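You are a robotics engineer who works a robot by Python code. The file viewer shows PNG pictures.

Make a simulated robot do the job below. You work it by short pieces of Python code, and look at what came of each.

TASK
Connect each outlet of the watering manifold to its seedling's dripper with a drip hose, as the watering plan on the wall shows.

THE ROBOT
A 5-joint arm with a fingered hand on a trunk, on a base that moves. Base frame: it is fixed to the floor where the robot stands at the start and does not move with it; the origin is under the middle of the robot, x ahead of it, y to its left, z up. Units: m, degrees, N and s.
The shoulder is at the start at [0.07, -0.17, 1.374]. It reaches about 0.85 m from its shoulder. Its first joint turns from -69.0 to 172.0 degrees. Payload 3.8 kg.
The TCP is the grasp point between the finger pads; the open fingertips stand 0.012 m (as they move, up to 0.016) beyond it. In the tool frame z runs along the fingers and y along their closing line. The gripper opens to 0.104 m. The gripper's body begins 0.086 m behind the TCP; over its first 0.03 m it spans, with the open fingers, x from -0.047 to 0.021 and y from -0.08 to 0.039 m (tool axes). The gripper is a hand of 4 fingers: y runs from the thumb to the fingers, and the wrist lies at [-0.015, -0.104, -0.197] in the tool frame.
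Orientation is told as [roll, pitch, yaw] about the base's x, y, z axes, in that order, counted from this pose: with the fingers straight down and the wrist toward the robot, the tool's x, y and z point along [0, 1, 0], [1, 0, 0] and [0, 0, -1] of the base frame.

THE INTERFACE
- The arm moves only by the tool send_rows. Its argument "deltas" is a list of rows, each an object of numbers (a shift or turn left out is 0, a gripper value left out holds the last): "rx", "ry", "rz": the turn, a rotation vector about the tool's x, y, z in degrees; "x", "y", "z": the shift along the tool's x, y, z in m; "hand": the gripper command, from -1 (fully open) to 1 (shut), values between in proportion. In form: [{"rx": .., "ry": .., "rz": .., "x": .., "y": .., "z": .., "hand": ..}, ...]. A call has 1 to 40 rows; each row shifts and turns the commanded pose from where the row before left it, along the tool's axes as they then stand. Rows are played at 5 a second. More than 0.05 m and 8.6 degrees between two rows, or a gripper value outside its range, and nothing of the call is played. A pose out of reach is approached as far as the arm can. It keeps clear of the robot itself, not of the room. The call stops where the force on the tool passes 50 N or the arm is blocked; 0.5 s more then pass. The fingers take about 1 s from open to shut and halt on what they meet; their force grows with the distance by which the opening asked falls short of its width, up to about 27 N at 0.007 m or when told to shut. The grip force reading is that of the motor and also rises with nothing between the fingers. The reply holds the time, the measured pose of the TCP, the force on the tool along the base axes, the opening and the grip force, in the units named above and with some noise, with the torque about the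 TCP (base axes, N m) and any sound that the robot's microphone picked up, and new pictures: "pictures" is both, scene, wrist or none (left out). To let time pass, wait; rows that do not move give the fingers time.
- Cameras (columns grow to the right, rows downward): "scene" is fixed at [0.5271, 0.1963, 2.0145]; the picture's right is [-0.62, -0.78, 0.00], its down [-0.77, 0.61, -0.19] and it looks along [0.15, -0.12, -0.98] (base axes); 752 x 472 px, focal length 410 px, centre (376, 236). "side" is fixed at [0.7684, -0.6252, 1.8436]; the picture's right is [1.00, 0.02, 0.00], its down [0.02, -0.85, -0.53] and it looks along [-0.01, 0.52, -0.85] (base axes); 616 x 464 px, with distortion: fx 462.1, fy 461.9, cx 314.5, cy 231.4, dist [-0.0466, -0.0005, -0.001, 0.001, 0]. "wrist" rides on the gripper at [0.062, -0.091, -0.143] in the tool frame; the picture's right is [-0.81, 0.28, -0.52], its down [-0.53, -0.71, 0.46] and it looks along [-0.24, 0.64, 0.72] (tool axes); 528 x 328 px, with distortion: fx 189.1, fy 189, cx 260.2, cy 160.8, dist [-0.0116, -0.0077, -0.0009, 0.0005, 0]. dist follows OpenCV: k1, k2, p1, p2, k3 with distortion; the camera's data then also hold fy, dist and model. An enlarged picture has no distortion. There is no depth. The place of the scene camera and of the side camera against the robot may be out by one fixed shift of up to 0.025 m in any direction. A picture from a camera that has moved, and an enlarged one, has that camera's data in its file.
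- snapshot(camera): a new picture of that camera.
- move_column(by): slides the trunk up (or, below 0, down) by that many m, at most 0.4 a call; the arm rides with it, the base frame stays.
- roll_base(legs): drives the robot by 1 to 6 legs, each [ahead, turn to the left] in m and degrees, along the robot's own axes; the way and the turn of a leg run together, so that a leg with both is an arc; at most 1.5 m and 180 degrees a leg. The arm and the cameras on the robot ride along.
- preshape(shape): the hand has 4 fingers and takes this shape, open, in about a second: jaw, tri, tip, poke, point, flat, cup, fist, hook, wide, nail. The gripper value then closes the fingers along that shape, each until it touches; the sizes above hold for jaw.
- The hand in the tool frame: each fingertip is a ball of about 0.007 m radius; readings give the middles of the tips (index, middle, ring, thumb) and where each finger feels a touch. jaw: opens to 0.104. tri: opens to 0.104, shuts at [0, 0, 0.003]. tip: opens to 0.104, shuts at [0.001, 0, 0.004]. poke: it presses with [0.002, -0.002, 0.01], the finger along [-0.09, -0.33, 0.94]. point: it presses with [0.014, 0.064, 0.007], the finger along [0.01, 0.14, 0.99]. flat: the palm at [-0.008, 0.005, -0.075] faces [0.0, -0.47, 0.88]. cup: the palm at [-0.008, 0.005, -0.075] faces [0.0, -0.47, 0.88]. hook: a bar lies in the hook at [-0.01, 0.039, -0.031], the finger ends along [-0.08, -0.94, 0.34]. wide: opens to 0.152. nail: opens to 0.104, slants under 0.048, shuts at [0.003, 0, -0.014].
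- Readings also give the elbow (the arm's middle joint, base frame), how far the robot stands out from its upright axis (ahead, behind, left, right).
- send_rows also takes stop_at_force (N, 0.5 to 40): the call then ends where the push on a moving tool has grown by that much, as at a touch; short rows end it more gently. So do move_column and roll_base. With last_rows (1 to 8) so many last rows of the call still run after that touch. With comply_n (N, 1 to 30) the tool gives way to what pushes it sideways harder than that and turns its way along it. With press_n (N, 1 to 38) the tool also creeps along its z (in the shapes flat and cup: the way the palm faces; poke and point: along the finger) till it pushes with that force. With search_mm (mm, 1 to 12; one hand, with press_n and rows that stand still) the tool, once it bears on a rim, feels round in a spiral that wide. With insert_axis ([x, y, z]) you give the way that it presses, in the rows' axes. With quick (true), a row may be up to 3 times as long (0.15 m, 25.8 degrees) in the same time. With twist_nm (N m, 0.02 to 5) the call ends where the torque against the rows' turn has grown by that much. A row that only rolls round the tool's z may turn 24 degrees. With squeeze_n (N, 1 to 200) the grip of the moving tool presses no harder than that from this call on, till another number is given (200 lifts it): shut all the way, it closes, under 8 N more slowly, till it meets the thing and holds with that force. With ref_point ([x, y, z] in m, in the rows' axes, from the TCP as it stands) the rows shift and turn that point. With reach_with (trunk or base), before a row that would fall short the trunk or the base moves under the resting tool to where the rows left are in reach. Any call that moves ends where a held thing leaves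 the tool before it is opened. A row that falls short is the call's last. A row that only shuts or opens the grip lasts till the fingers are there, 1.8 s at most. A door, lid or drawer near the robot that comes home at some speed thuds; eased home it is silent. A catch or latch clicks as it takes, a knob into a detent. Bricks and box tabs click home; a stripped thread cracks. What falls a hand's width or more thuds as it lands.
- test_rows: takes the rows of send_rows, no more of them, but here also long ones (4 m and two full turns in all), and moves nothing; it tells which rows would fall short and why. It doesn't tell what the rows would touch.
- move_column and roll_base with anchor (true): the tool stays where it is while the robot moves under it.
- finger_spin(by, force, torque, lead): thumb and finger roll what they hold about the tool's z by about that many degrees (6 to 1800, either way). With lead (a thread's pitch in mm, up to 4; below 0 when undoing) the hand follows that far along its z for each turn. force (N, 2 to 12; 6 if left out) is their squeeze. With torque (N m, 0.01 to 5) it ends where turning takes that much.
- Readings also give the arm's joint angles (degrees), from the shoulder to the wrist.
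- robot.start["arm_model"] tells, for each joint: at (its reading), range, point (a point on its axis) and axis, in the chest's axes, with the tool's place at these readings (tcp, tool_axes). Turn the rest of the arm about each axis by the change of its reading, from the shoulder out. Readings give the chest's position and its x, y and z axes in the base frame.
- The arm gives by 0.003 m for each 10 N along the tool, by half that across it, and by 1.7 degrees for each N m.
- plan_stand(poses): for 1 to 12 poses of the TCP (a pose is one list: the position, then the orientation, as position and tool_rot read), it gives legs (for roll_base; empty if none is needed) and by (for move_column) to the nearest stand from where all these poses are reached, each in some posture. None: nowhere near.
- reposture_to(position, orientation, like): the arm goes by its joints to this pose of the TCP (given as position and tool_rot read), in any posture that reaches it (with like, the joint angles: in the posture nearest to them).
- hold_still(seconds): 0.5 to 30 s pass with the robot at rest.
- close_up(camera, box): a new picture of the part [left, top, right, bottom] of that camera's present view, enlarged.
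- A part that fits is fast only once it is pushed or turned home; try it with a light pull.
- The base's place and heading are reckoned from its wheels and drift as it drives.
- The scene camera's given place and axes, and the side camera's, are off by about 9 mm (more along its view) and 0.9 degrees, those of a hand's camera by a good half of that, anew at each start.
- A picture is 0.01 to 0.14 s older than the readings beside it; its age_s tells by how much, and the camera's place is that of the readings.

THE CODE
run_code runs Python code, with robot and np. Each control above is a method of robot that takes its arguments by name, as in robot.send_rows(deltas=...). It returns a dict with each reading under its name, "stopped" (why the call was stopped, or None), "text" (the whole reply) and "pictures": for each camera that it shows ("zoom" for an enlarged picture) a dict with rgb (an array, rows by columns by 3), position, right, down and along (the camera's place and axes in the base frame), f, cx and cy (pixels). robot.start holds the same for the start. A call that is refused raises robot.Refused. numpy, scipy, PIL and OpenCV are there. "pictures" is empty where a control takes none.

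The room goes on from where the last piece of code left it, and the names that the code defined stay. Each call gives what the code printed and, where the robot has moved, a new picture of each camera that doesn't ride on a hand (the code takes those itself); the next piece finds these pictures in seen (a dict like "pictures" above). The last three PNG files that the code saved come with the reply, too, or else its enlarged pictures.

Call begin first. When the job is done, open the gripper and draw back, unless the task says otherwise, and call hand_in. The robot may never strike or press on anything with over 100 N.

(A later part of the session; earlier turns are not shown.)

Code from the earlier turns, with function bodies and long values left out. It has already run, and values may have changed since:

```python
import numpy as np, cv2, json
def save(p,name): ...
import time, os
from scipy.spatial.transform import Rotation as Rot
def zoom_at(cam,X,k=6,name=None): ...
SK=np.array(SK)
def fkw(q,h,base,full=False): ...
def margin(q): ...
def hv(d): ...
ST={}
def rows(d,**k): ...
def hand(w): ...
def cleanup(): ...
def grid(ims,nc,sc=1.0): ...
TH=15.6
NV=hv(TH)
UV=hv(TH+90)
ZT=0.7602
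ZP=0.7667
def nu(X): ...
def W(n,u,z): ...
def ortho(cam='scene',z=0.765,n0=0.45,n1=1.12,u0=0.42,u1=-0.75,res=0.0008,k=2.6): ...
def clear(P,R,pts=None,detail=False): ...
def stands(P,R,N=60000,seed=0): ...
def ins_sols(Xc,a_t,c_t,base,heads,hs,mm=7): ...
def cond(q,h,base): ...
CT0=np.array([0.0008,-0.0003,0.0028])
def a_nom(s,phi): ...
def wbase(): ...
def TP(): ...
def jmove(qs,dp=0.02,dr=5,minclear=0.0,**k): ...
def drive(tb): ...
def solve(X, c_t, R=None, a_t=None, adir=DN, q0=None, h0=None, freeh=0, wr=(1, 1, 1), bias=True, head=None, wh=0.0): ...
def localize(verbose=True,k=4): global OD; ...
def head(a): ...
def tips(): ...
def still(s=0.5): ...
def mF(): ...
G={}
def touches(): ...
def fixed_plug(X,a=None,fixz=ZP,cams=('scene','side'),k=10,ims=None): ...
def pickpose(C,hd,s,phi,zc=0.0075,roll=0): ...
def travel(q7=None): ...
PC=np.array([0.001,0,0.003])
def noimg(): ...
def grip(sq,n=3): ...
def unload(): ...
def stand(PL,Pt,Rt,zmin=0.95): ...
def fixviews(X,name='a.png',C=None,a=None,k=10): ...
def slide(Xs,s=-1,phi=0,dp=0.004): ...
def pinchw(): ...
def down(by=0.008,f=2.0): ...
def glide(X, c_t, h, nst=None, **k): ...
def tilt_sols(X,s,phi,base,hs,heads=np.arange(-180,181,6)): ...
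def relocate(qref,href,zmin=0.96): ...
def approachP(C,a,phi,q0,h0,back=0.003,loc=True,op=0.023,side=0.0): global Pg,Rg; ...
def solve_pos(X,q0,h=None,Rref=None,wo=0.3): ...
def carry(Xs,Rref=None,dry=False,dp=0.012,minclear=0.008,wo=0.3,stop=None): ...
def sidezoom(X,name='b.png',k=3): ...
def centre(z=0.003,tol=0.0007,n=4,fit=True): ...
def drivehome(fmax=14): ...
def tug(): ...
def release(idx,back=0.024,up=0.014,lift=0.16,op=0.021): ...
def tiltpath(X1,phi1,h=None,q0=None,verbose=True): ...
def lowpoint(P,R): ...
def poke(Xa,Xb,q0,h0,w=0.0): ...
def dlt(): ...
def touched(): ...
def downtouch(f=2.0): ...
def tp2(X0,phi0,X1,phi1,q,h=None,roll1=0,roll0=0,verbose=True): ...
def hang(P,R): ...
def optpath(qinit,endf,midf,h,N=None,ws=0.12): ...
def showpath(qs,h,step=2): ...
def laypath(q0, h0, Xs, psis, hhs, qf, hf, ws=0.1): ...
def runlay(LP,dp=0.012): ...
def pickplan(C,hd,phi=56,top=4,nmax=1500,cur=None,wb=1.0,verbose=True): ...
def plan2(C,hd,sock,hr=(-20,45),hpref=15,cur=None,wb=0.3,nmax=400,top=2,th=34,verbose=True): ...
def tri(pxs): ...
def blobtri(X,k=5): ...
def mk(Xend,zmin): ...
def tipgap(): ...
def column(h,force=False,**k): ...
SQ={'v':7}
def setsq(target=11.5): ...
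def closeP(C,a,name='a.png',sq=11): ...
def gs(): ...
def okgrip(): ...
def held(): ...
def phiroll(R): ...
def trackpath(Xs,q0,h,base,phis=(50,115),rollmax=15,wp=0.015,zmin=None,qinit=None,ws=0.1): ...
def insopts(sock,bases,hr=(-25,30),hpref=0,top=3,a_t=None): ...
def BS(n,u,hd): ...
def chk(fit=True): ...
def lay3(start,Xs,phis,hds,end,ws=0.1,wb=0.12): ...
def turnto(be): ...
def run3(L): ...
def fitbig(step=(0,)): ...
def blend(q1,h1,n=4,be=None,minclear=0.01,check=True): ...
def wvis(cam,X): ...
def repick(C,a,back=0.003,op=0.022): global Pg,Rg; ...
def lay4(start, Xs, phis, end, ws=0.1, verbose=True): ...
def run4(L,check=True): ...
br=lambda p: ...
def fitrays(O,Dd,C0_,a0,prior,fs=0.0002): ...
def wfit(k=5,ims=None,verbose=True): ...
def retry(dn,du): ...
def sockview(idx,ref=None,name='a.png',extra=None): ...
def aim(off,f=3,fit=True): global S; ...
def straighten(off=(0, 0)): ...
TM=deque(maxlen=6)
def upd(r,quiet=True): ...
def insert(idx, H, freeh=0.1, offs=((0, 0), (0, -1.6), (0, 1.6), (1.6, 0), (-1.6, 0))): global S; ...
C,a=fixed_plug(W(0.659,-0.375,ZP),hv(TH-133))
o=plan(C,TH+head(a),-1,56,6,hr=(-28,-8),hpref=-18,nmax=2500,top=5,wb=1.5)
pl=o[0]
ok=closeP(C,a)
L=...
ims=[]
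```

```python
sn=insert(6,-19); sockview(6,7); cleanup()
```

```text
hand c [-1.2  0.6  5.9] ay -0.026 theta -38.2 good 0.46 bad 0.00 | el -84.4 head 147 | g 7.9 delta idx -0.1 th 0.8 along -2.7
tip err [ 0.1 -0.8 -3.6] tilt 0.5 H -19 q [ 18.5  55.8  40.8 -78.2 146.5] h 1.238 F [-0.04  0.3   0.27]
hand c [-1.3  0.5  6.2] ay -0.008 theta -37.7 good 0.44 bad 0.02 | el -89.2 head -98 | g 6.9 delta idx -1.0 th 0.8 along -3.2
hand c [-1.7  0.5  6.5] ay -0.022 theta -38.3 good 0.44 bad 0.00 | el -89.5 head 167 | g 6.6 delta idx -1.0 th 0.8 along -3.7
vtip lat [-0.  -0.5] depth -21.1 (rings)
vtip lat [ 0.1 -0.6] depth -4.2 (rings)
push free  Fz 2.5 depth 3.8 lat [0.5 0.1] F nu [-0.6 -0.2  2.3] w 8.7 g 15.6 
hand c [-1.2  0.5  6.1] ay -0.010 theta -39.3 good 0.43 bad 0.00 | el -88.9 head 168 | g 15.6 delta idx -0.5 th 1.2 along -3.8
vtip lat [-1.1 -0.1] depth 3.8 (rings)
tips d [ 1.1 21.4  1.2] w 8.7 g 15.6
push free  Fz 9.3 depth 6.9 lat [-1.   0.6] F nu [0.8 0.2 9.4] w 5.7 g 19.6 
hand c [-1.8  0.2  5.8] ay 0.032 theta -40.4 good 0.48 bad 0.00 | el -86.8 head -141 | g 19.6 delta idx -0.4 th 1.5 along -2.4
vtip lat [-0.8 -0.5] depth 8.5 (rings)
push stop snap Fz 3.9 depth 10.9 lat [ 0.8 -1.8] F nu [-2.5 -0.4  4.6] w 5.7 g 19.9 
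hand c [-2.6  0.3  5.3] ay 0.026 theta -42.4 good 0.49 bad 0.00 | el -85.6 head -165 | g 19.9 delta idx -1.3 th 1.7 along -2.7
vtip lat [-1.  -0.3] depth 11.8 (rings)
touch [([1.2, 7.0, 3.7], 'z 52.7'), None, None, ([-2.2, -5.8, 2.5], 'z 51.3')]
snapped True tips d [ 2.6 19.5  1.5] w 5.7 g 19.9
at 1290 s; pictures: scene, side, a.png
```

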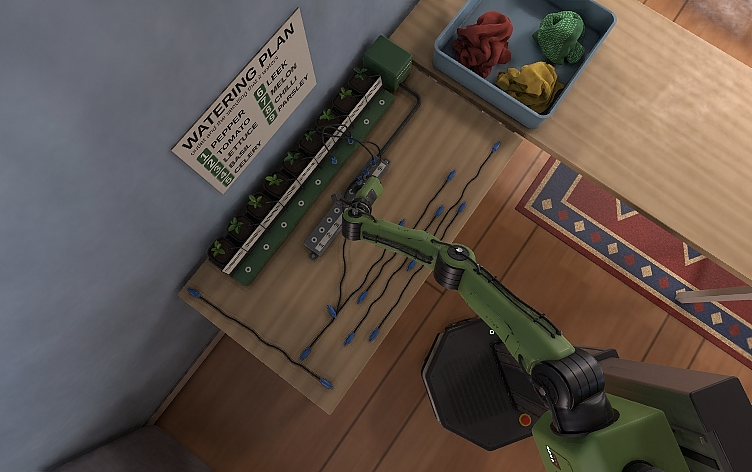

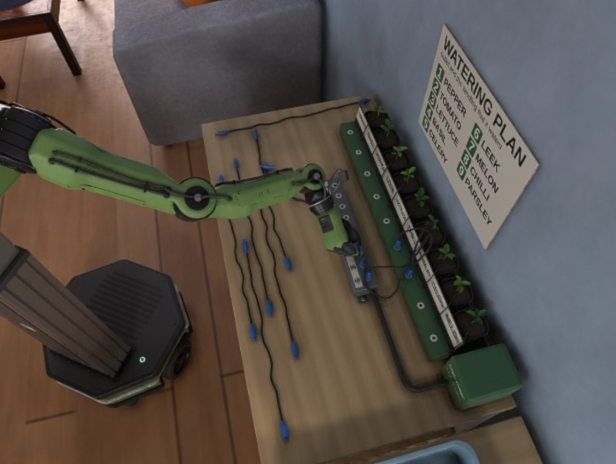

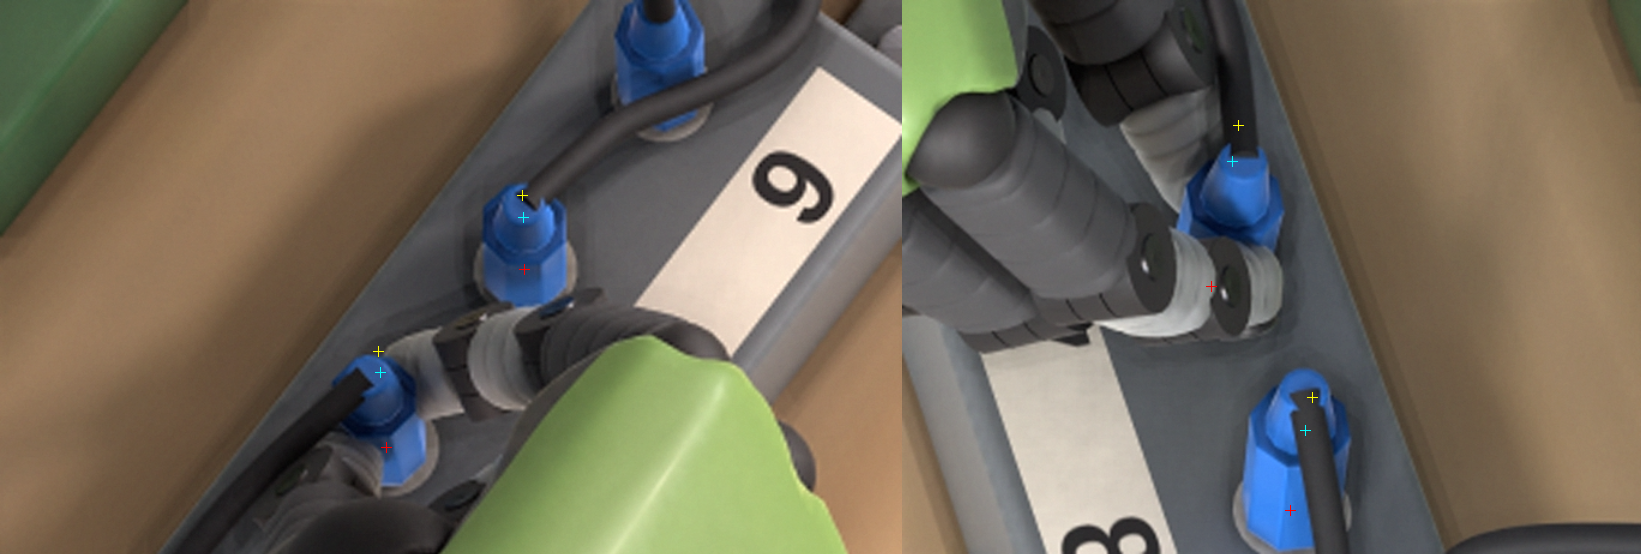

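```python
tug(); release(6); column(1.40); travel(); still(1)
save(ortho(n0=0.48,n1=0.95,u0=0.36,u1=-0.42,res=0.0005,k=4),'a.png'); cleanup()
```

```text
tug Fz -2.2
back F [-0.   0.3  0.1]
lifted to [ 0.818 -0.255  0.989] F [-0.1 -0.  -0.2] None
at 1321 s; pictures: scene, side, a.png
```

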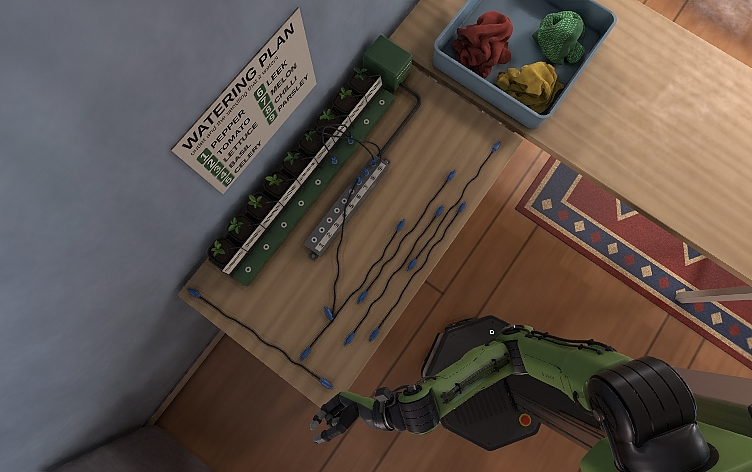

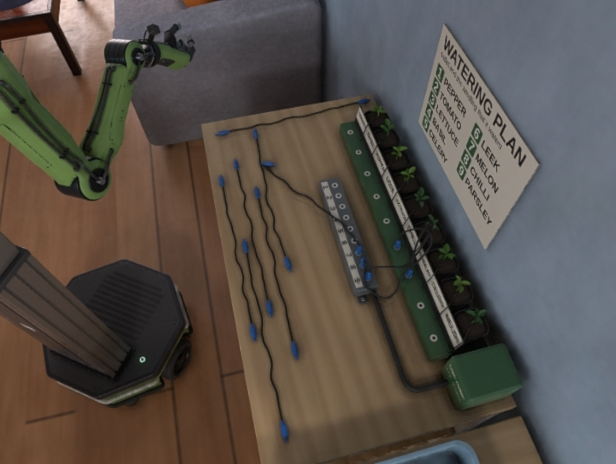

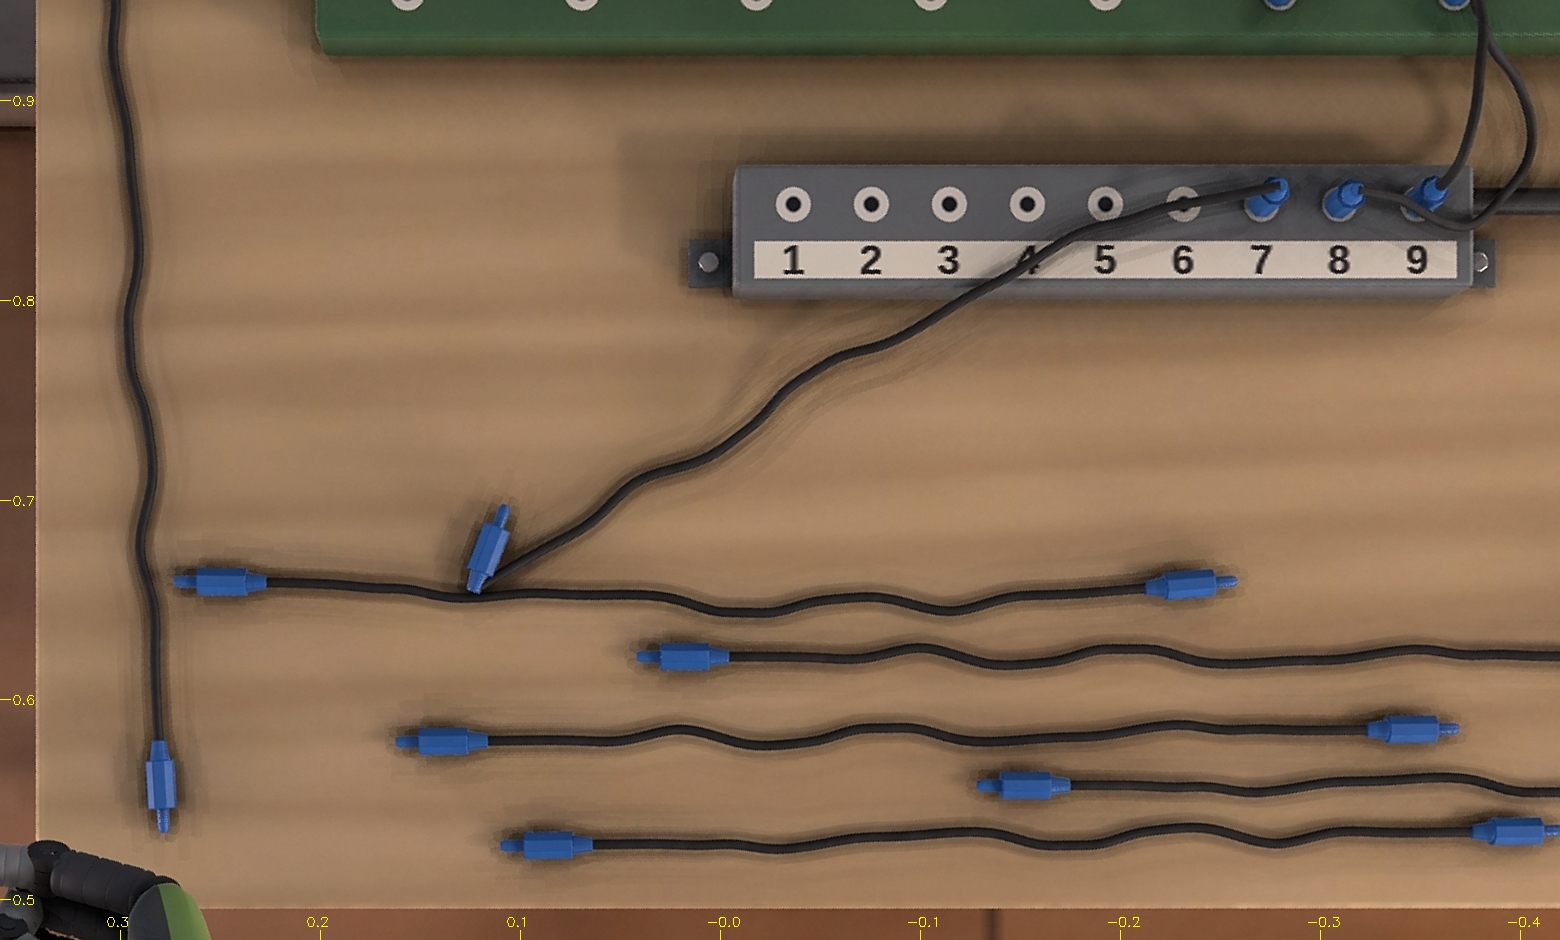

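```python
C,a=fixed_plug(W(0.675,0.116,ZP),hv(TH-18)); cleanup()
aN=a_nom(-1,54)
def joint_stand(C,hd,sock,hr=(-15,40),hpref=15,ns=(0.135,0.09,0.04),us=np.arange(-0.28,0.3,0.06),top=6):
    P,R=pickpose(C,TH+hd,-1,56); S_=stands(P,R,N=120000); sn=S_[:,:2]@NV[:2]; su=S_[:,:2]@UV[:2]; res=[]
    heads=np.linspace(hr[0],hr[1],int((hr[1]-hr[0])/6)+1); hs=np.linspace(0.99,1.38,11)
    for n_ in ns:
        for u_ in us:
            near=S_[np.hypot(sn-n_,su-u_)<0.02]; pk=[]
            for c in near[:25]:
                P1,R1,p1,_=fkw(c[4:],c[3],tuple(c[:3]),True)
                if p1[2,2]>0.95 and clear(P1,R1,p1)>0.002: pk.append((0.06/cond(c[4:],c[3],tuple(c[:3]))+4/min(margin(c[4:]),30),c))
            if not pk: continue
            ins=[]
            for be in range(-10,95,7):
                base=BS(n_,u_,be)
                for hd2,h2,q2 in ins_sols(SK[sock]+[0,0,0.012],aN,CT0,base,heads,hs):
                    ins.append((abs(hd2-hpref)/40+0.12/cond(q2,h2,base)+4/min(margin(q2),30),be,hd2,h2,q2))
            ins.sort(key=lambda x:x[0]); ins=[x for x in ins[:40] if clear(*fkw(x[4],x[3],BS(n_,u_,x[1]),True)[:3])>0.002]
            if not ins: continue
            c,x,p=min(((p[0]+x[0]+abs(p[1][2]-TH-x[1])/120,x,p) for p in pk for x in ins),key=lambda t:t[0])
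            res.append(dict(cost=c,n=n_,u=u_,base=BS(n_,u_,p[1][2]-TH),h=p[1][3],q=p[1][4:],be2=x[1],hd2=x[2],h2=x[3],q2=x[4]))
    res.sort(key=lambda r:r['cost'])
    for r in res[:top]: print(f"cost {r['cost']:.2f} n,u {r['n']:.3f} {r['u']:.2f} pick hd {r['base'][2]-TH:.0f} h {r['h']:.2f} q {r['q'].round()} | hd {r['be2']} H {r['hd2']:.0f} h {r['h2']:.2f} q {r['q2'].round()}")
    return res[:top]
t0=time.time(); JS=joint_stand(W(0.68,0.14,ZP),45,17); print(time.time()-t0); noimg()
```

```text
plug [0.6745 0.1159 0.7664] head -21.2 el -0.2 good 0.85 bad 0.00 ['scene', 'side']
cost 1.32 n,u 0.135 -0.28 pick hd 91 h 1.28 q [-24.  51.  72.  14. -16.] | hd 32 H 15 h 1.15 q [ 23.  45.  70. -70. 109.]
cost 1.36 n,u 0.135 -0.22 pick hd 85 h 1.27 q [-28.  50.  81.  11. -18.] | hd 25 H 15 h 1.11 q [ 33.  43.  67. -70.  99.]
cost 1.39 n,u 0.135 -0.16 pick hd 78 h 1.26 q [-34.  52.  88.  13. -20.] | hd 18 H 15 h 1.03 q [ 47.  40.  62. -72.  85.]
cost 1.40 n,u 0.090 -0.28 pick hd 93 h 1.28 q [-22.  53.  60.  23. -12.] | hd 32 H 16 h 0.99 q [ 46.  47.  65. -81.  92.]
cost 1.49 n,u 0.090 -0.22 pick hd 89 h 1.29 q [-26.  50.  65.  24. -18.] | hd 32 H 10 h 0.99 q [ 47.  51.  59. -78.  94.]
cost 1.50 n,u 0.090 -0.16 pick hd 81 h 1.28 q [-31.  53.  73.  24. -18.] | hd 25 H 14 h 0.99 q [ 56.  46.  48. -68.  82.]
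3.0426185131073
at 1321 s; pictures: z.png
```

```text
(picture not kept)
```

```python
print(ST['r']['stands out'])
pl=JS[1]; behind=ST['r']['stands out'][1]; assert -0.22-behind>-0.70, behind
travel(); drive(pl['base']); TM.clear()
K=C-a*0.022; print('cone end',nu(K))
def Ppose_thumb(Xth,hd,op):
    # pick pose whose thumb tip stands at Xth
    a_=hv(TH+hd); left=hv(TH+hd+90); return Xth+left*(op/2+0.007),a_
Xth=K+a*0.040+hv(TH+head(a)-90)*0.0135; print('thumb at',nu(Xth))
Cq,aq=Ppose_thumb(Xth,45,0.06)
approachP(Cq,aq,56,pl['q'],pl['h'],back=0.0,op=0.06,loc=True)
P,R=TP(); print([nu(P+R@t) for t in tips()]); fixviews(C,'a.png',C,a); cleanup()
```

```text
[0.587, 0.272, 0.309, 0.309]
legs [[0.0, 69.028], [-0.219, 0.0], [0.0, -38.281]]
cone end [0.654  0.1238 0.7665]
thumb at [0.6864 0.0968 0.7663]
pick q [-29.  48.  82.  11. -21.] h 1.279 rot err (tool) [-0.  0. -0.] clear (np.float64(0.0062707394830885475), (np.int64(0), np.int64(0)))
look [-32.  57.  73. -30. -57.] 8
low path 0.1148860230371127 0.9309676570896349
loc 7 of 7 shift [0.0025 0.005  0.7995] rms 0.22 pose fix [0.0011 0.0019 0.1503] [ 0.0376  0.0315 -0.001 ] OD [0.0014 0.0071 1.6148]
over: err [-0.1  0.3 15.7] rot [ 0.3  0.1 -0.1] F [ 0.5 -0.2 -0.3]
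[array([0.6354, 0.151 , 0.7836]), array([0.6871, 0.0973, 0.7841])]
at 1353 s; pictures: scene, side, a.png
```

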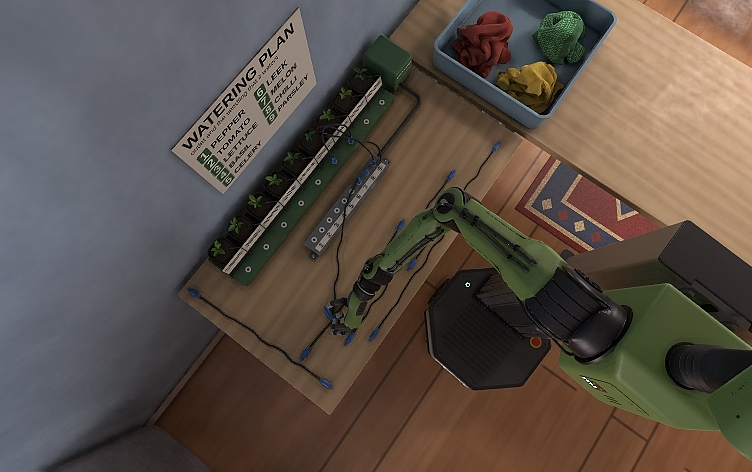

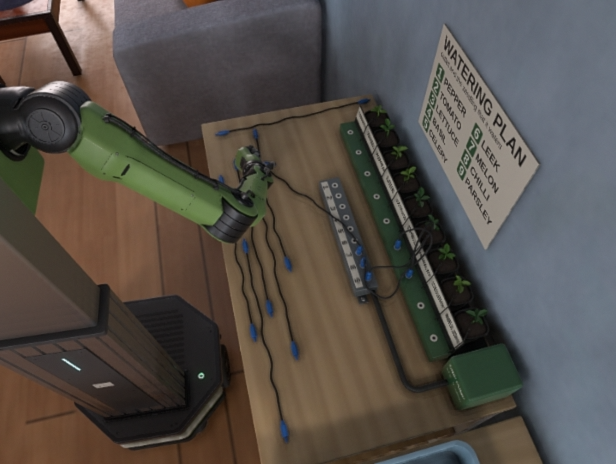

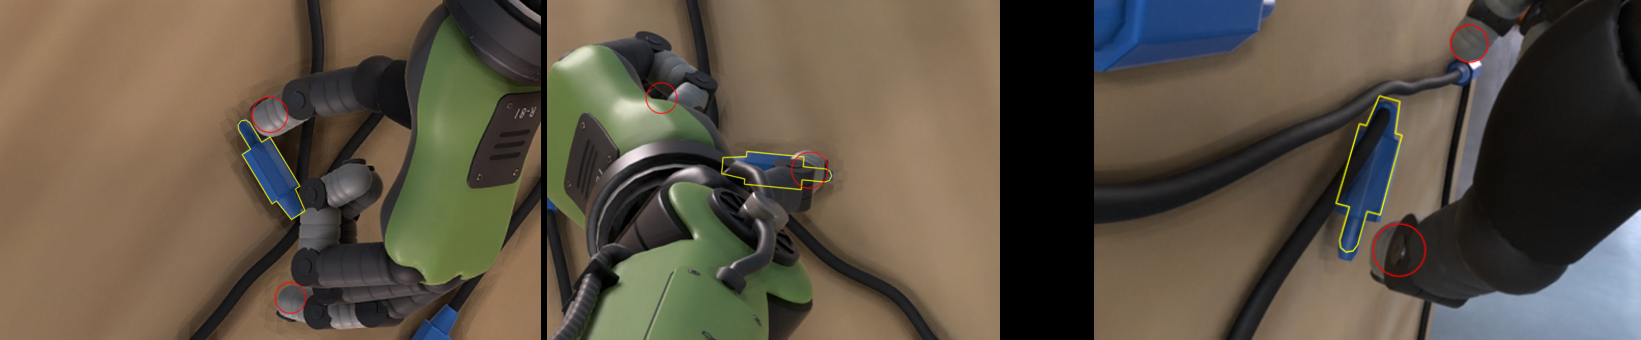

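```python
def sweep(dXs,dp=0.004):
    # shift the hand by these offsets from where it is, keeping its attitude as well as the arm can
    X0=pinchw(); R0=TP()[1]; qs=[]; q=ST['q']
    for d in dXs: q,_,P,R=solve(X0+d,PC,R=R0,q0=q); qs.append(q)
    print('attitude err',np.degrees(Rot.from_matrix(R0.T@R).as_rotvec()).round(1),'low point %.1f'%((lowpoint(P,R)-ZT)*1000))
    r=jmove(qs,dp=dp,dr=2,minclear=0.0,stop_at_force=5); still(); return r
upd(robot.move_column(by=float(ZT+0.0095-pinchw()[2]),stop_at_force=2)); still(); touches(); print(nu(pinchw()),mF())
P,R=TP(); T0=P+R@tips()[1]
sweep([(K+hv(TH+be)*0.038-T0)*[1,1,0] for be in range(-30,35,10)]); touches()
upd(robot.move_column(by=0.02)); still()
C,a=fixed_plug(K+hv(TH+50)*0.022,hv(TH+50)); fixviews(C,'a.png',C,a); cleanup()
```

```text
[0.6607 0.1256 0.7715] [ 0.03 -0.03 -0.22]
attitude err [ 2.8 -3.7  2.8] low point 3.9
plug [0.668  0.1435 0.7665] head 56.7 el 0.2 good 0.62 bad 0.00 ['scene', 'side']
at 1361 s; pictures: scene, side, a.png
```

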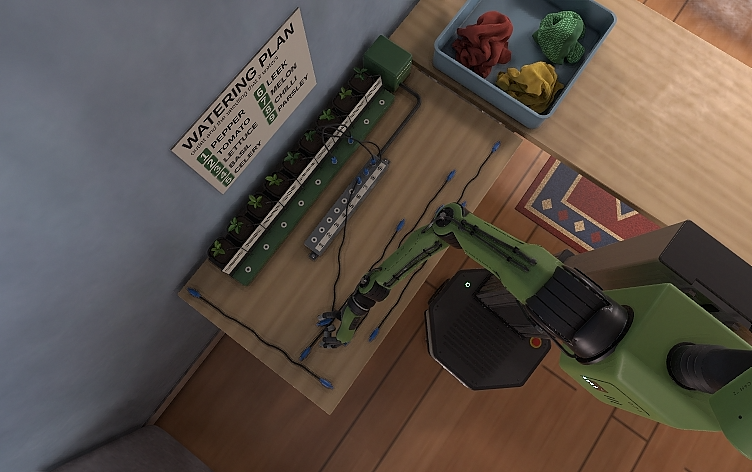

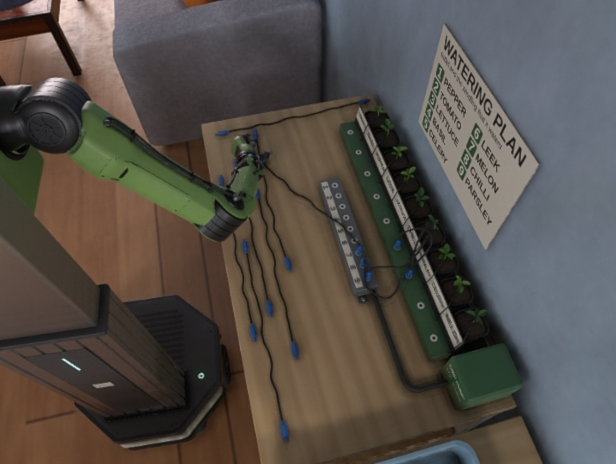

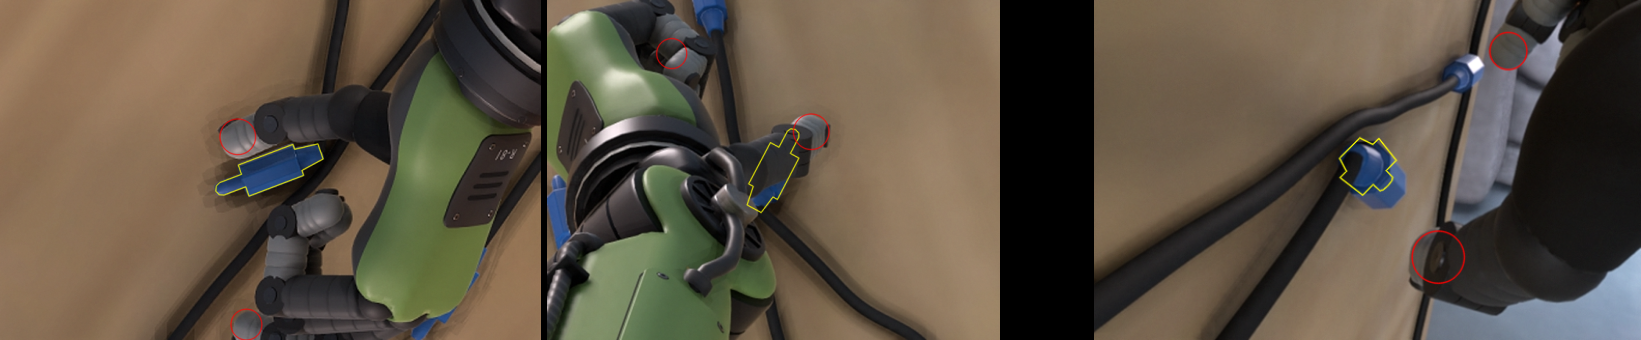

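```python
rows([{'hand':hand(0.085)},{},{},{}]); still(); P,R=TP(); I0=P+R@tips()[0]
sweep([(W(0.671,0.192,0)-I0)*[1,1,0]],dp=0.01); P,R=TP(); print([nu(P+R@t) for t in tips()])
downtouch(); upd(robot.move_column(by=0.001)); still()
sweep([-NV*d for d in (0.01,0.02,0.03,0.04)]); touches()
sweep([NV*0.005+[0,0,0.004]]); upd(robot.move_column(by=0.02)); rows([{'hand':hand(0.022)},{},{},{}]); upd(robot.move_column(by=0.08)); still()
C,a=fixed_plug(C,a); save(ortho(n0=0.55,n1=0.8,u0=0.32,u1=-0.05,res=0.0004,k=5),'a.png'); cleanup()
```

```text
attitude err [ 0.5 -0.7  0.5] low point 22.6
[array([0.6704, 0.1922, 0.7896]), array([0.7349, 0.1167, 0.7891])]
down: pinch h 6.1 F [-0.2  0.4  1.4] stop
touch [None, None, None, ([4.5, -50.8, 7.2], 'z 0.2')]
attitude err [-1.2  1.6 -1.2] low point -0.7
touch [None, None, None, ([4.7, -53.7, 9.2], 'z -0.4')]
attitude err [-0.1  0.1 -0.1] low point 3.1
plug [0.6683 0.1435 0.7666] head 56.8 el 0.2 good 0.54 bad 0.00 ['scene', 'side']
at 1381 s; pictures: scene, side, a.png
```

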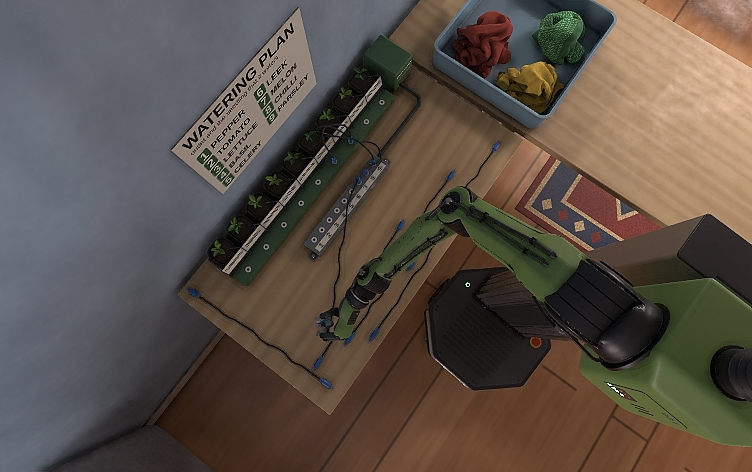

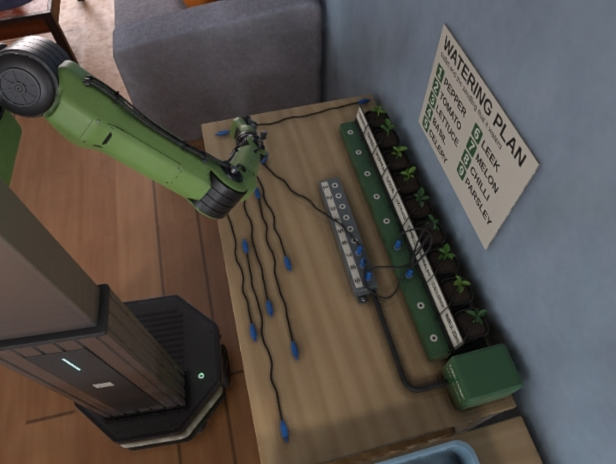

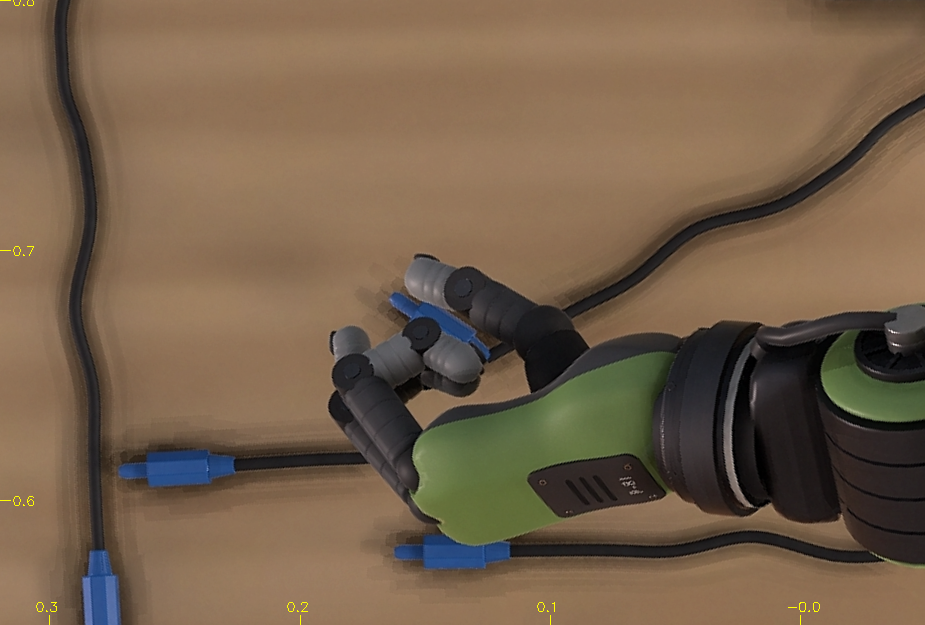

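```python
b_=repick(C,a,back=0.004); assert b_[3]<3
TM.clear(); approachP(C,a,56,b_[1],b_[2],back=0.004,op=0.022,loc=False); fixviews(C,'a.png',C,a); cleanup()
```

```text
(np.float64(0.9408963607632288), array([-34.3413,  60.3455,  84.1291,  20.0761, -14.5576]), np.float64(1.2291990345143171), np.float64(0.0003243972275930483))
pick q [-34.  60.  84.  20. -15.] h 1.229 rot err (tool) [-0.  0. -0.] clear (np.float64(0.006255245935266171), (np.int64(0), np.int64(0)))
over: err [ 0.4  0.4 16.2] rot [ 0.1 -0.3 -0.1] F [-0.3  0.  -0.2]
at 1389 s; pictures: scene, side, a.png
```

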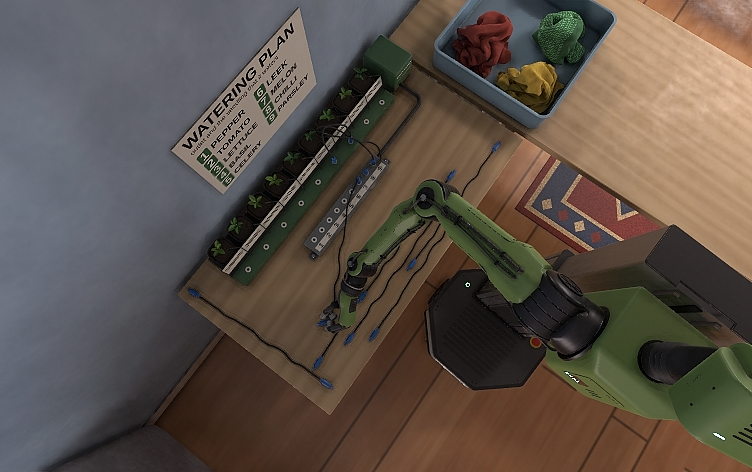

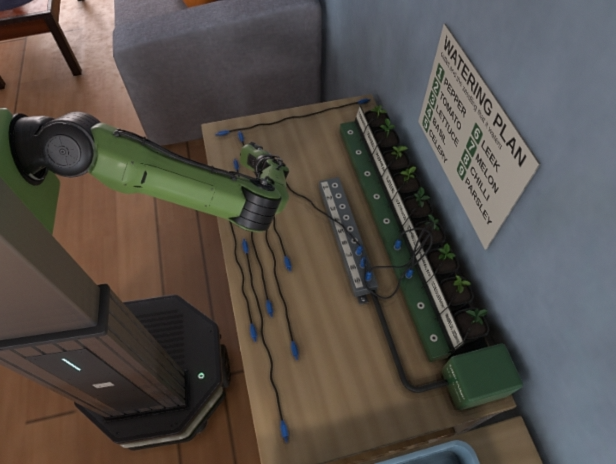

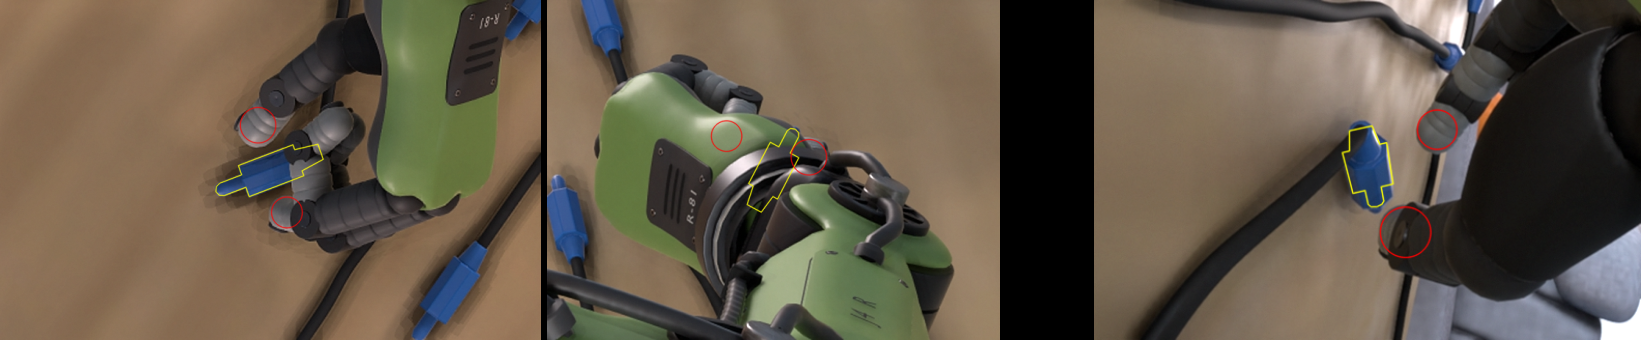

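```python
ok=closeP(C,a); print(ok,gs())
if ok:
    h0=ST['h']; column(h0+0.06); still(0.5); chk(); b=wbase()
    oi=insopts(17,[(b[0],b[1],TH+be) for be in range(16,40,3)],hr=(-5,30),hpref=10,top=3)[0]
    Xs=[W(0.68,0.08,0.92),W(0.69,-0.01,1.03),W(0.70,-0.13,1.11),W(0.72,-0.27,1.13),W(0.75,-0.41,1.08),W(0.82,-0.50,0.99)]
    L3=lay3((ST['q'],ST['h'],b[2]-TH),Xs,[56,56,50,40,20,-10],[45,15,-30,-80,-130,-160],(oi['q2'],oi['h2']+0.07,oi['base'][2]-TH))
cleanup()
```

```text
down: pinch h 6.8 F [0.5 0.2 0.9] stop
touch [([2.4, 20.0, 11.6], 'z 0.8'), None, None, ([2.1, -21.9, 12.2], 'z 0.8')]
touch [([2.1, 11.2, 7.9], 'z 3.2'), None, None, ([2.6, -8.0, 3.5], 'z 5.2')]
g 3.4 F [0.08 0.05 1.32]
hand c [-0.8  0.   4.6] ay -0.001 theta -33.7 good 0.47 bad 0.00 | el -0.0 head 57 | g 3.4 delta idx -0.9 th 1.2 along -2.0
hand c [-0.5  0.3  5. ] ay 0.004 theta -33.6 good 0.46 bad 0.00 | el -0.1 head 57 | g 3.2 delta idx -0.4 th 0.2 along -2.2
squeeze asked 24.4 got 10.8 w 11.2 tips dx 0.6 dz 0.7
hand c [-0.3  0.6  5.1] ay 0.001 theta -33.5 good 0.44 bad 0.00 | el -0.2 head 57 | g 10.8 delta idx -0.2 th 0.7 along -1.9
touch [([0.1, 6.4, 2.7], 'z 10.9'), None, None, ([0.6, -6.3, 2.9], 'z 10.4')]
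delta 0.3
True tips d [ 0.6 23.3  0.7] w 11.2 g 10.8
hand c [-0.6  0.6  5. ] ay -0.004 theta -34.5 good 0.47 bad 0.00 | el 0.9 head 56 | g 11.2 delta idx -0.4 th 0.5 along -2.0
tips d [ 0.6 23.3  0.7] w 11.2 g 11.2 [0.668 0.141 0.832]
   cost 0.52 base n,u [ 0.136 -0.218] hd 28 | H 9 h 1.09 q [ 32.  46.  68. -76. 103.] cond 0.33 clear 0.016
   cost 0.55 base n,u [ 0.136 -0.218] hd 28 | H 8 h 1.06 q [ 35.  47.  70. -80. 102.] cond 0.34 clear 0.016
   cost 0.55 base n,u [ 0.136 -0.218] hd 28 | H 11 h 1.12 q [ 30.  45.  65. -71. 104.] cond 0.32 clear 0.015
[-34.  62. 102.  -5.  -6.] h 1.35 beta 75 X [0.679 0.079 0.923] phi 51 roll -0 plug head 38 el -4 clear 0.160
[-32.  62. 118. -32.   6.] h 1.43 beta 64 X [ 0.689 -0.01   1.033] phi 45 roll 1 plug head 13 el -10 clear 0.264
[-27.  59. 129. -61.  24.] h 1.48 beta 54 X [ 0.7   -0.13   1.113] phi 36 roll 4 plug head -22 el -19 clear 0.333
[-18.  55. 129. -85.  45.] h 1.48 beta 44 X [ 0.721 -0.27   1.131] phi 27 roll 9 plug head -63 el -28 clear 0.312
[ -7.  48. 107. -95.  68.] h 1.48 beta 36 X [ 0.75  -0.41   1.083] phi 15 roll 9 plug head -110 el -40 clear 0.258
[ 10.  47.  87. -91.  88.] h 1.37 beta 30 X [ 0.82  -0.5    0.992] phi -6 roll 10 plug head -136 el -60 clear 0.157
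[ 32.  46.  68. -76. 103.] h 1.16 beta 28 X [ 0.942 -0.527  0.88 ] phi -35 roll 0 plug head -35 el -90 clear 0.017
at 1398 s; pictures: scene, side, a.png
```

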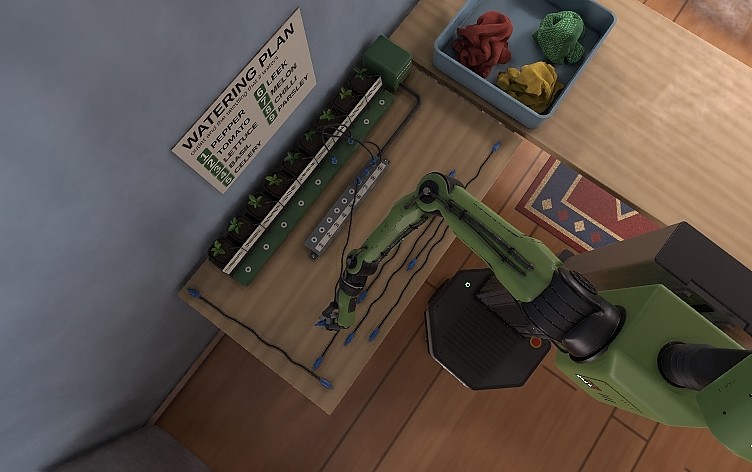

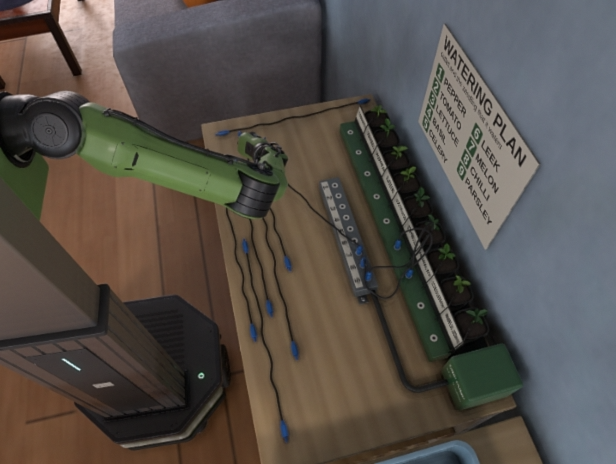

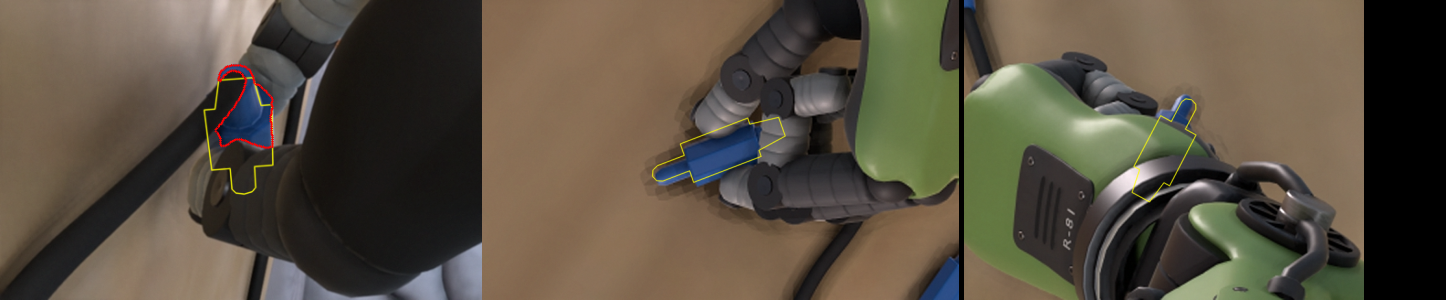

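```python
import itertools
def run5(L,anchor=None,dmax=0.42,sub=1,dry=False):
    b=wbase(); cur=(ST['q'].copy(),ST['h'],b[2]-TH); A=None if anchor is None else SK[anchor]+[0,0,0.034]
    def ev(s):
        P,R,pts,_=fkw(s[0],s[1],(b[0],b[1],TH+s[2]),True); K=P+R@(G['c']-G['a']*0.022)
        return (0 if A is None else np.linalg.norm(K-A)),clear(P,R,pts)
    for tgt in L:
        for n in (1,2,3,4):
            steps=[]; s0=cur; okall=True
            for t in np.linspace(0,1,n+1)[1:]:
                s1=tuple(cur[i]+(tgt[i]-cur[i])*t for i in range(3)); best=None
                for perm in itertools.permutations(range(3)):
                    s=list(s0); dm=0; cm=1
                    for i in perm: s[i]=s1[i]; d,c=ev(s); dm=max(dm,d); cm=min(cm,c)
                    d1,c1=ev(s1); sc=max(0,dm-max(dmax,d1+0.002))*10+max(0,min(0.03,c1*0.8)-cm)*10+(dm-d1)*0.01-min(cm,0.1)*0.01
                    if best is None or sc<best[0]: best=(sc,perm,dm,cm)
                okall&=best[0]<0.005; steps.append((s1,best)); s0=s1
            if okall: break
        if dry: print(n,[(x[1][1],round(x[1][2],3),round(x[1][3],3)) for x in steps]); cur=tgt; continue
        assert min(x[1][3] for x in steps)>0.008 and max(x[1][2] for x in steps)<0.44,steps
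        for s1,bst in steps:
            for i in bst[1]:
                if i==0: jmove([s1[0]],dp=0.014,dr=4.5,minclear=0.006)
                elif i==1: column(s1[1])
                else: turnto(s1[2])
        chk(False); cur=tgt
run5(L3,6,dry=True); run5(L3[:4],6); wfit(); run5(L3[4:6],6); still(); fitbig((0,-12)); localize()
sidezoom(W(0.84,-0.42,0.9),'a.png',2.6); cleanup()
```

```text
1 [((2, 0, 1), np.float64(0.386), np.float64(0.071))]
1 [((2, 0, 1), np.float64(0.363), np.float64(0.146))]
1 [((2, 0, 1), np.float64(0.355), np.float64(0.254))]
1 [((2, 0, 1), np.float64(0.332), np.float64(0.312))]
1 [((0, 1, 2), np.float64(0.306), np.float64(0.24))]
1 [((1, 0, 2), np.float64(0.291), np.float64(0.141))]
1 [((1, 2, 0), np.float64(0.293), np.float64(0.017))]
tips d [-0.2 20.7  1.7] w 10.5 g 10.9 [0.68  0.081 0.92 ]
tips d [ 0.6 20.1  1. ] w 10.4 g 11.3 [ 0.691 -0.01   1.029]
tips d [ 0.7 21.   0.3] w 9.5 g 11.2 [ 0.702 -0.131  1.109]
tips d [ 0.7 21.   0.3] w 9.5 g 11.0 [ 0.722 -0.269  1.128]
hand c [-1.3 -0.3  4.8] ay 0.006 theta -31.1 good 0.44 bad 0.00 | el -30.8 head -62 | g 11.0 delta idx -0.8 th -0.1 along -2.5
tips d [ 2.7 20.6  1.3] w 6.6 g 10.9 [ 0.751 -0.411  1.079]
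tips d [ 3.  20.2  1.6] w 6.6 g 11.1 [ 0.821 -0.5    0.989]
hand c [-0.9  0.6  5.9] ay -0.019 theta -30.1 good 0.48 bad 0.01 | el -64.3 head -135 | g 11.3 delta idx -1.9 th 1.5 along -2.9
loc 2 of 2 shift [-0.0008 -0.0008 -0.5674] rms 0.24 pose fix [-0.0003 -0.0003 -0.125 ] [-0.0097 -0.0116  0.001 ] OD [0.0024 0.0081 1.0474]
at 1425 s; pictures: scene, side, a.png
```

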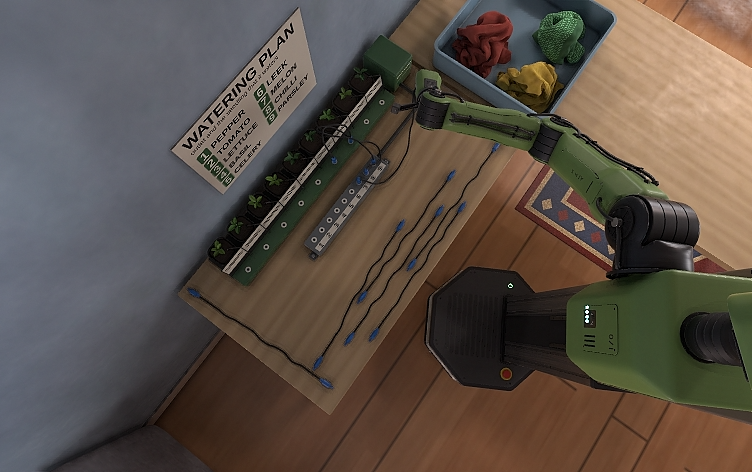

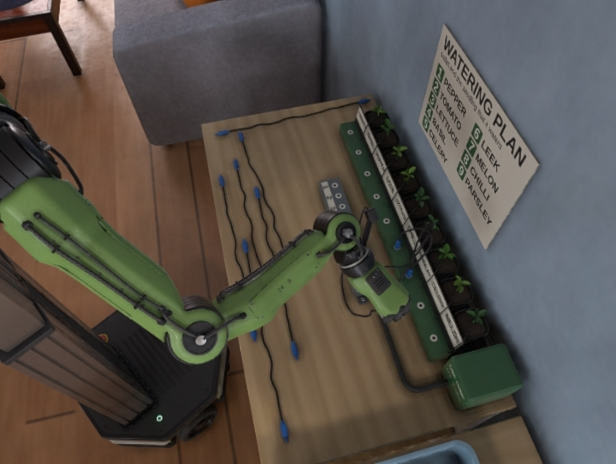

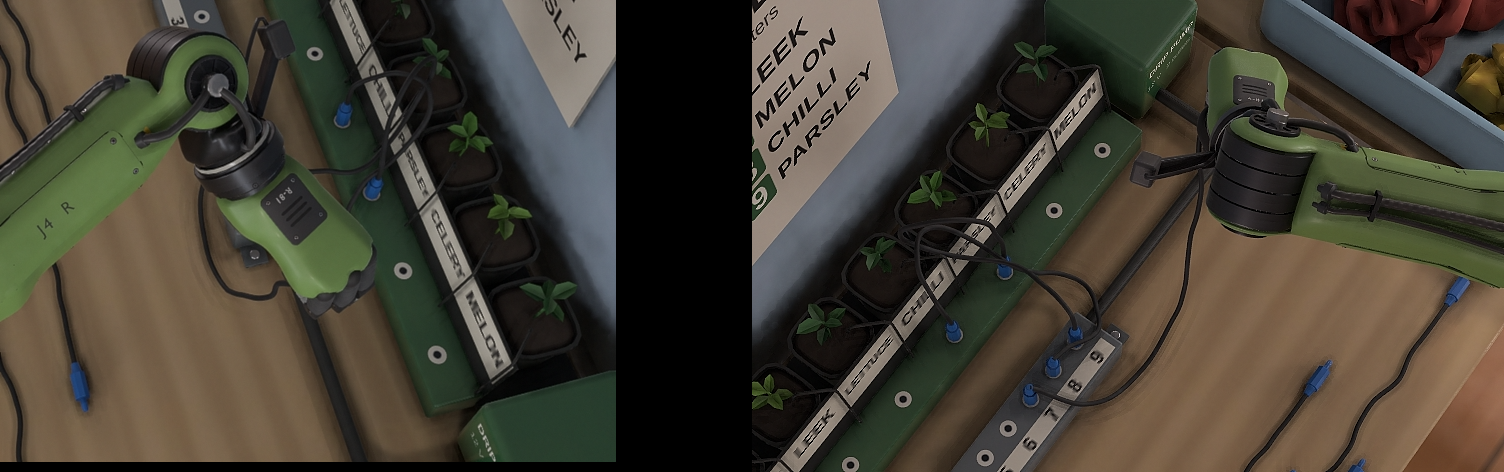

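```python
def okgrip():
    i,t=tips(); d=i-t; tt=ST['r'].get('touch') or [None]*4
    return d[1]>0.017 and abs(d[0])<0.0075 and abs(d[2])<0.006
SQ['v']=17; grip(17,2); b=wbase()
oi=insopts(17,[(b[0],b[1],TH+be) for be in (26,28,30)],hr=(0,25),hpref=10,top=1)[0]
run5([(oi['q2'],oi['h2']+0.06,oi['base'][2]-TH)],6); still(); fitbig((0,-8)); localize()
sn=insert(17,oi['hd2']); sockview(17); cleanup()
```

```text
cost 0.51 base n,u [ 0.135 -0.22 ] hd 28 | H 10 h 1.06 q [ 37.  46.  67. -81.  95.] cond 0.32 clear 0.015
tips d [ 1.2 20.1  1.2] w 7.2 g 7.7 [ 0.945 -0.529  0.868]
hand c [-0.9  0.3  5. ] ay -0.016 theta -29.3 good 0.52 bad 0.00 | el -89.0 head 1 | g 7.0 delta idx -0.7 th 1.0 along -1.9
loc 2 of 2 shift [ 0.0008 -0.0002  0.0348] rms 0.37 pose fix [ 0.0003 -0.0001 -1.1093] [-0.0133 -0.0116 -0.0001] OD [0.0031 0.0078 1.0822]
hand c [-1.   0.3  5.3] ay -0.018 theta -29.8 good 0.53 bad 0.00 | el -89.6 head 6 | g 6.9 delta idx -0.7 th 1.0 along -2.2
tip err [ 0.3 -0.6 -1. ] tilt 0.3 H 10 q [ 36.6  46.2  66.6 -80.1  94.7] h 1.112 F [-0.17 -0.04  0.19]
hand c [-0.9  0.4  5.3] ay 0.003 theta -28.6 good 0.50 bad 0.00 | el -88.1 head -40 | g 7.7 delta idx -0.5 th 1.5 along -1.9
hand c [-0.9  0.4  5.4] ay -0.001 theta -28.6 good 0.51 bad 0.00 | el -88.2 head -36 | g 7.0 delta idx -0.5 th 1.5 along -2.0
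vtip lat [ 0.6 -0.3] depth -25.0 (rings)
vtip lat [-0.2  0.8] depth -2.6 (rings)
vtip lat [ 0.5 -0.3] depth -3.7 (rings)
push stop  Fz 0.1 depth 3.2 lat [0.7 0.6] F nu [-0.3  0.7  1. ] w 8.1 g 7.0 
hand c [-1.3  0.7  5.3] ay -0.027 theta -27.4 good 0.50 bad 0.00 | el -87.8 head 64 | g 7.0 delta idx -0.9 th 0.8 along -2.2
vtip lat [0.5 0.3] depth 3.3 (rings)
push free  Fz 3.4 depth 5.3 lat [1.8 1. ] F nu [0.  1.9 3.7] w 5.7 g 16.1 
hand c [-2.5  0.7  4.2] ay 0.025 theta -26.1 good 0.58 bad 0.00 | el -86.8 head -12 | g 16.1 delta idx -5.3 th 2.5 along -1.7
vtip lat [0.2 0.5] depth 4.9 (rings)
tips d [ 7.8 17.4  1.8] w 5.7 g 16.1
at 1446 s; pictures: scene, side, a.png
```

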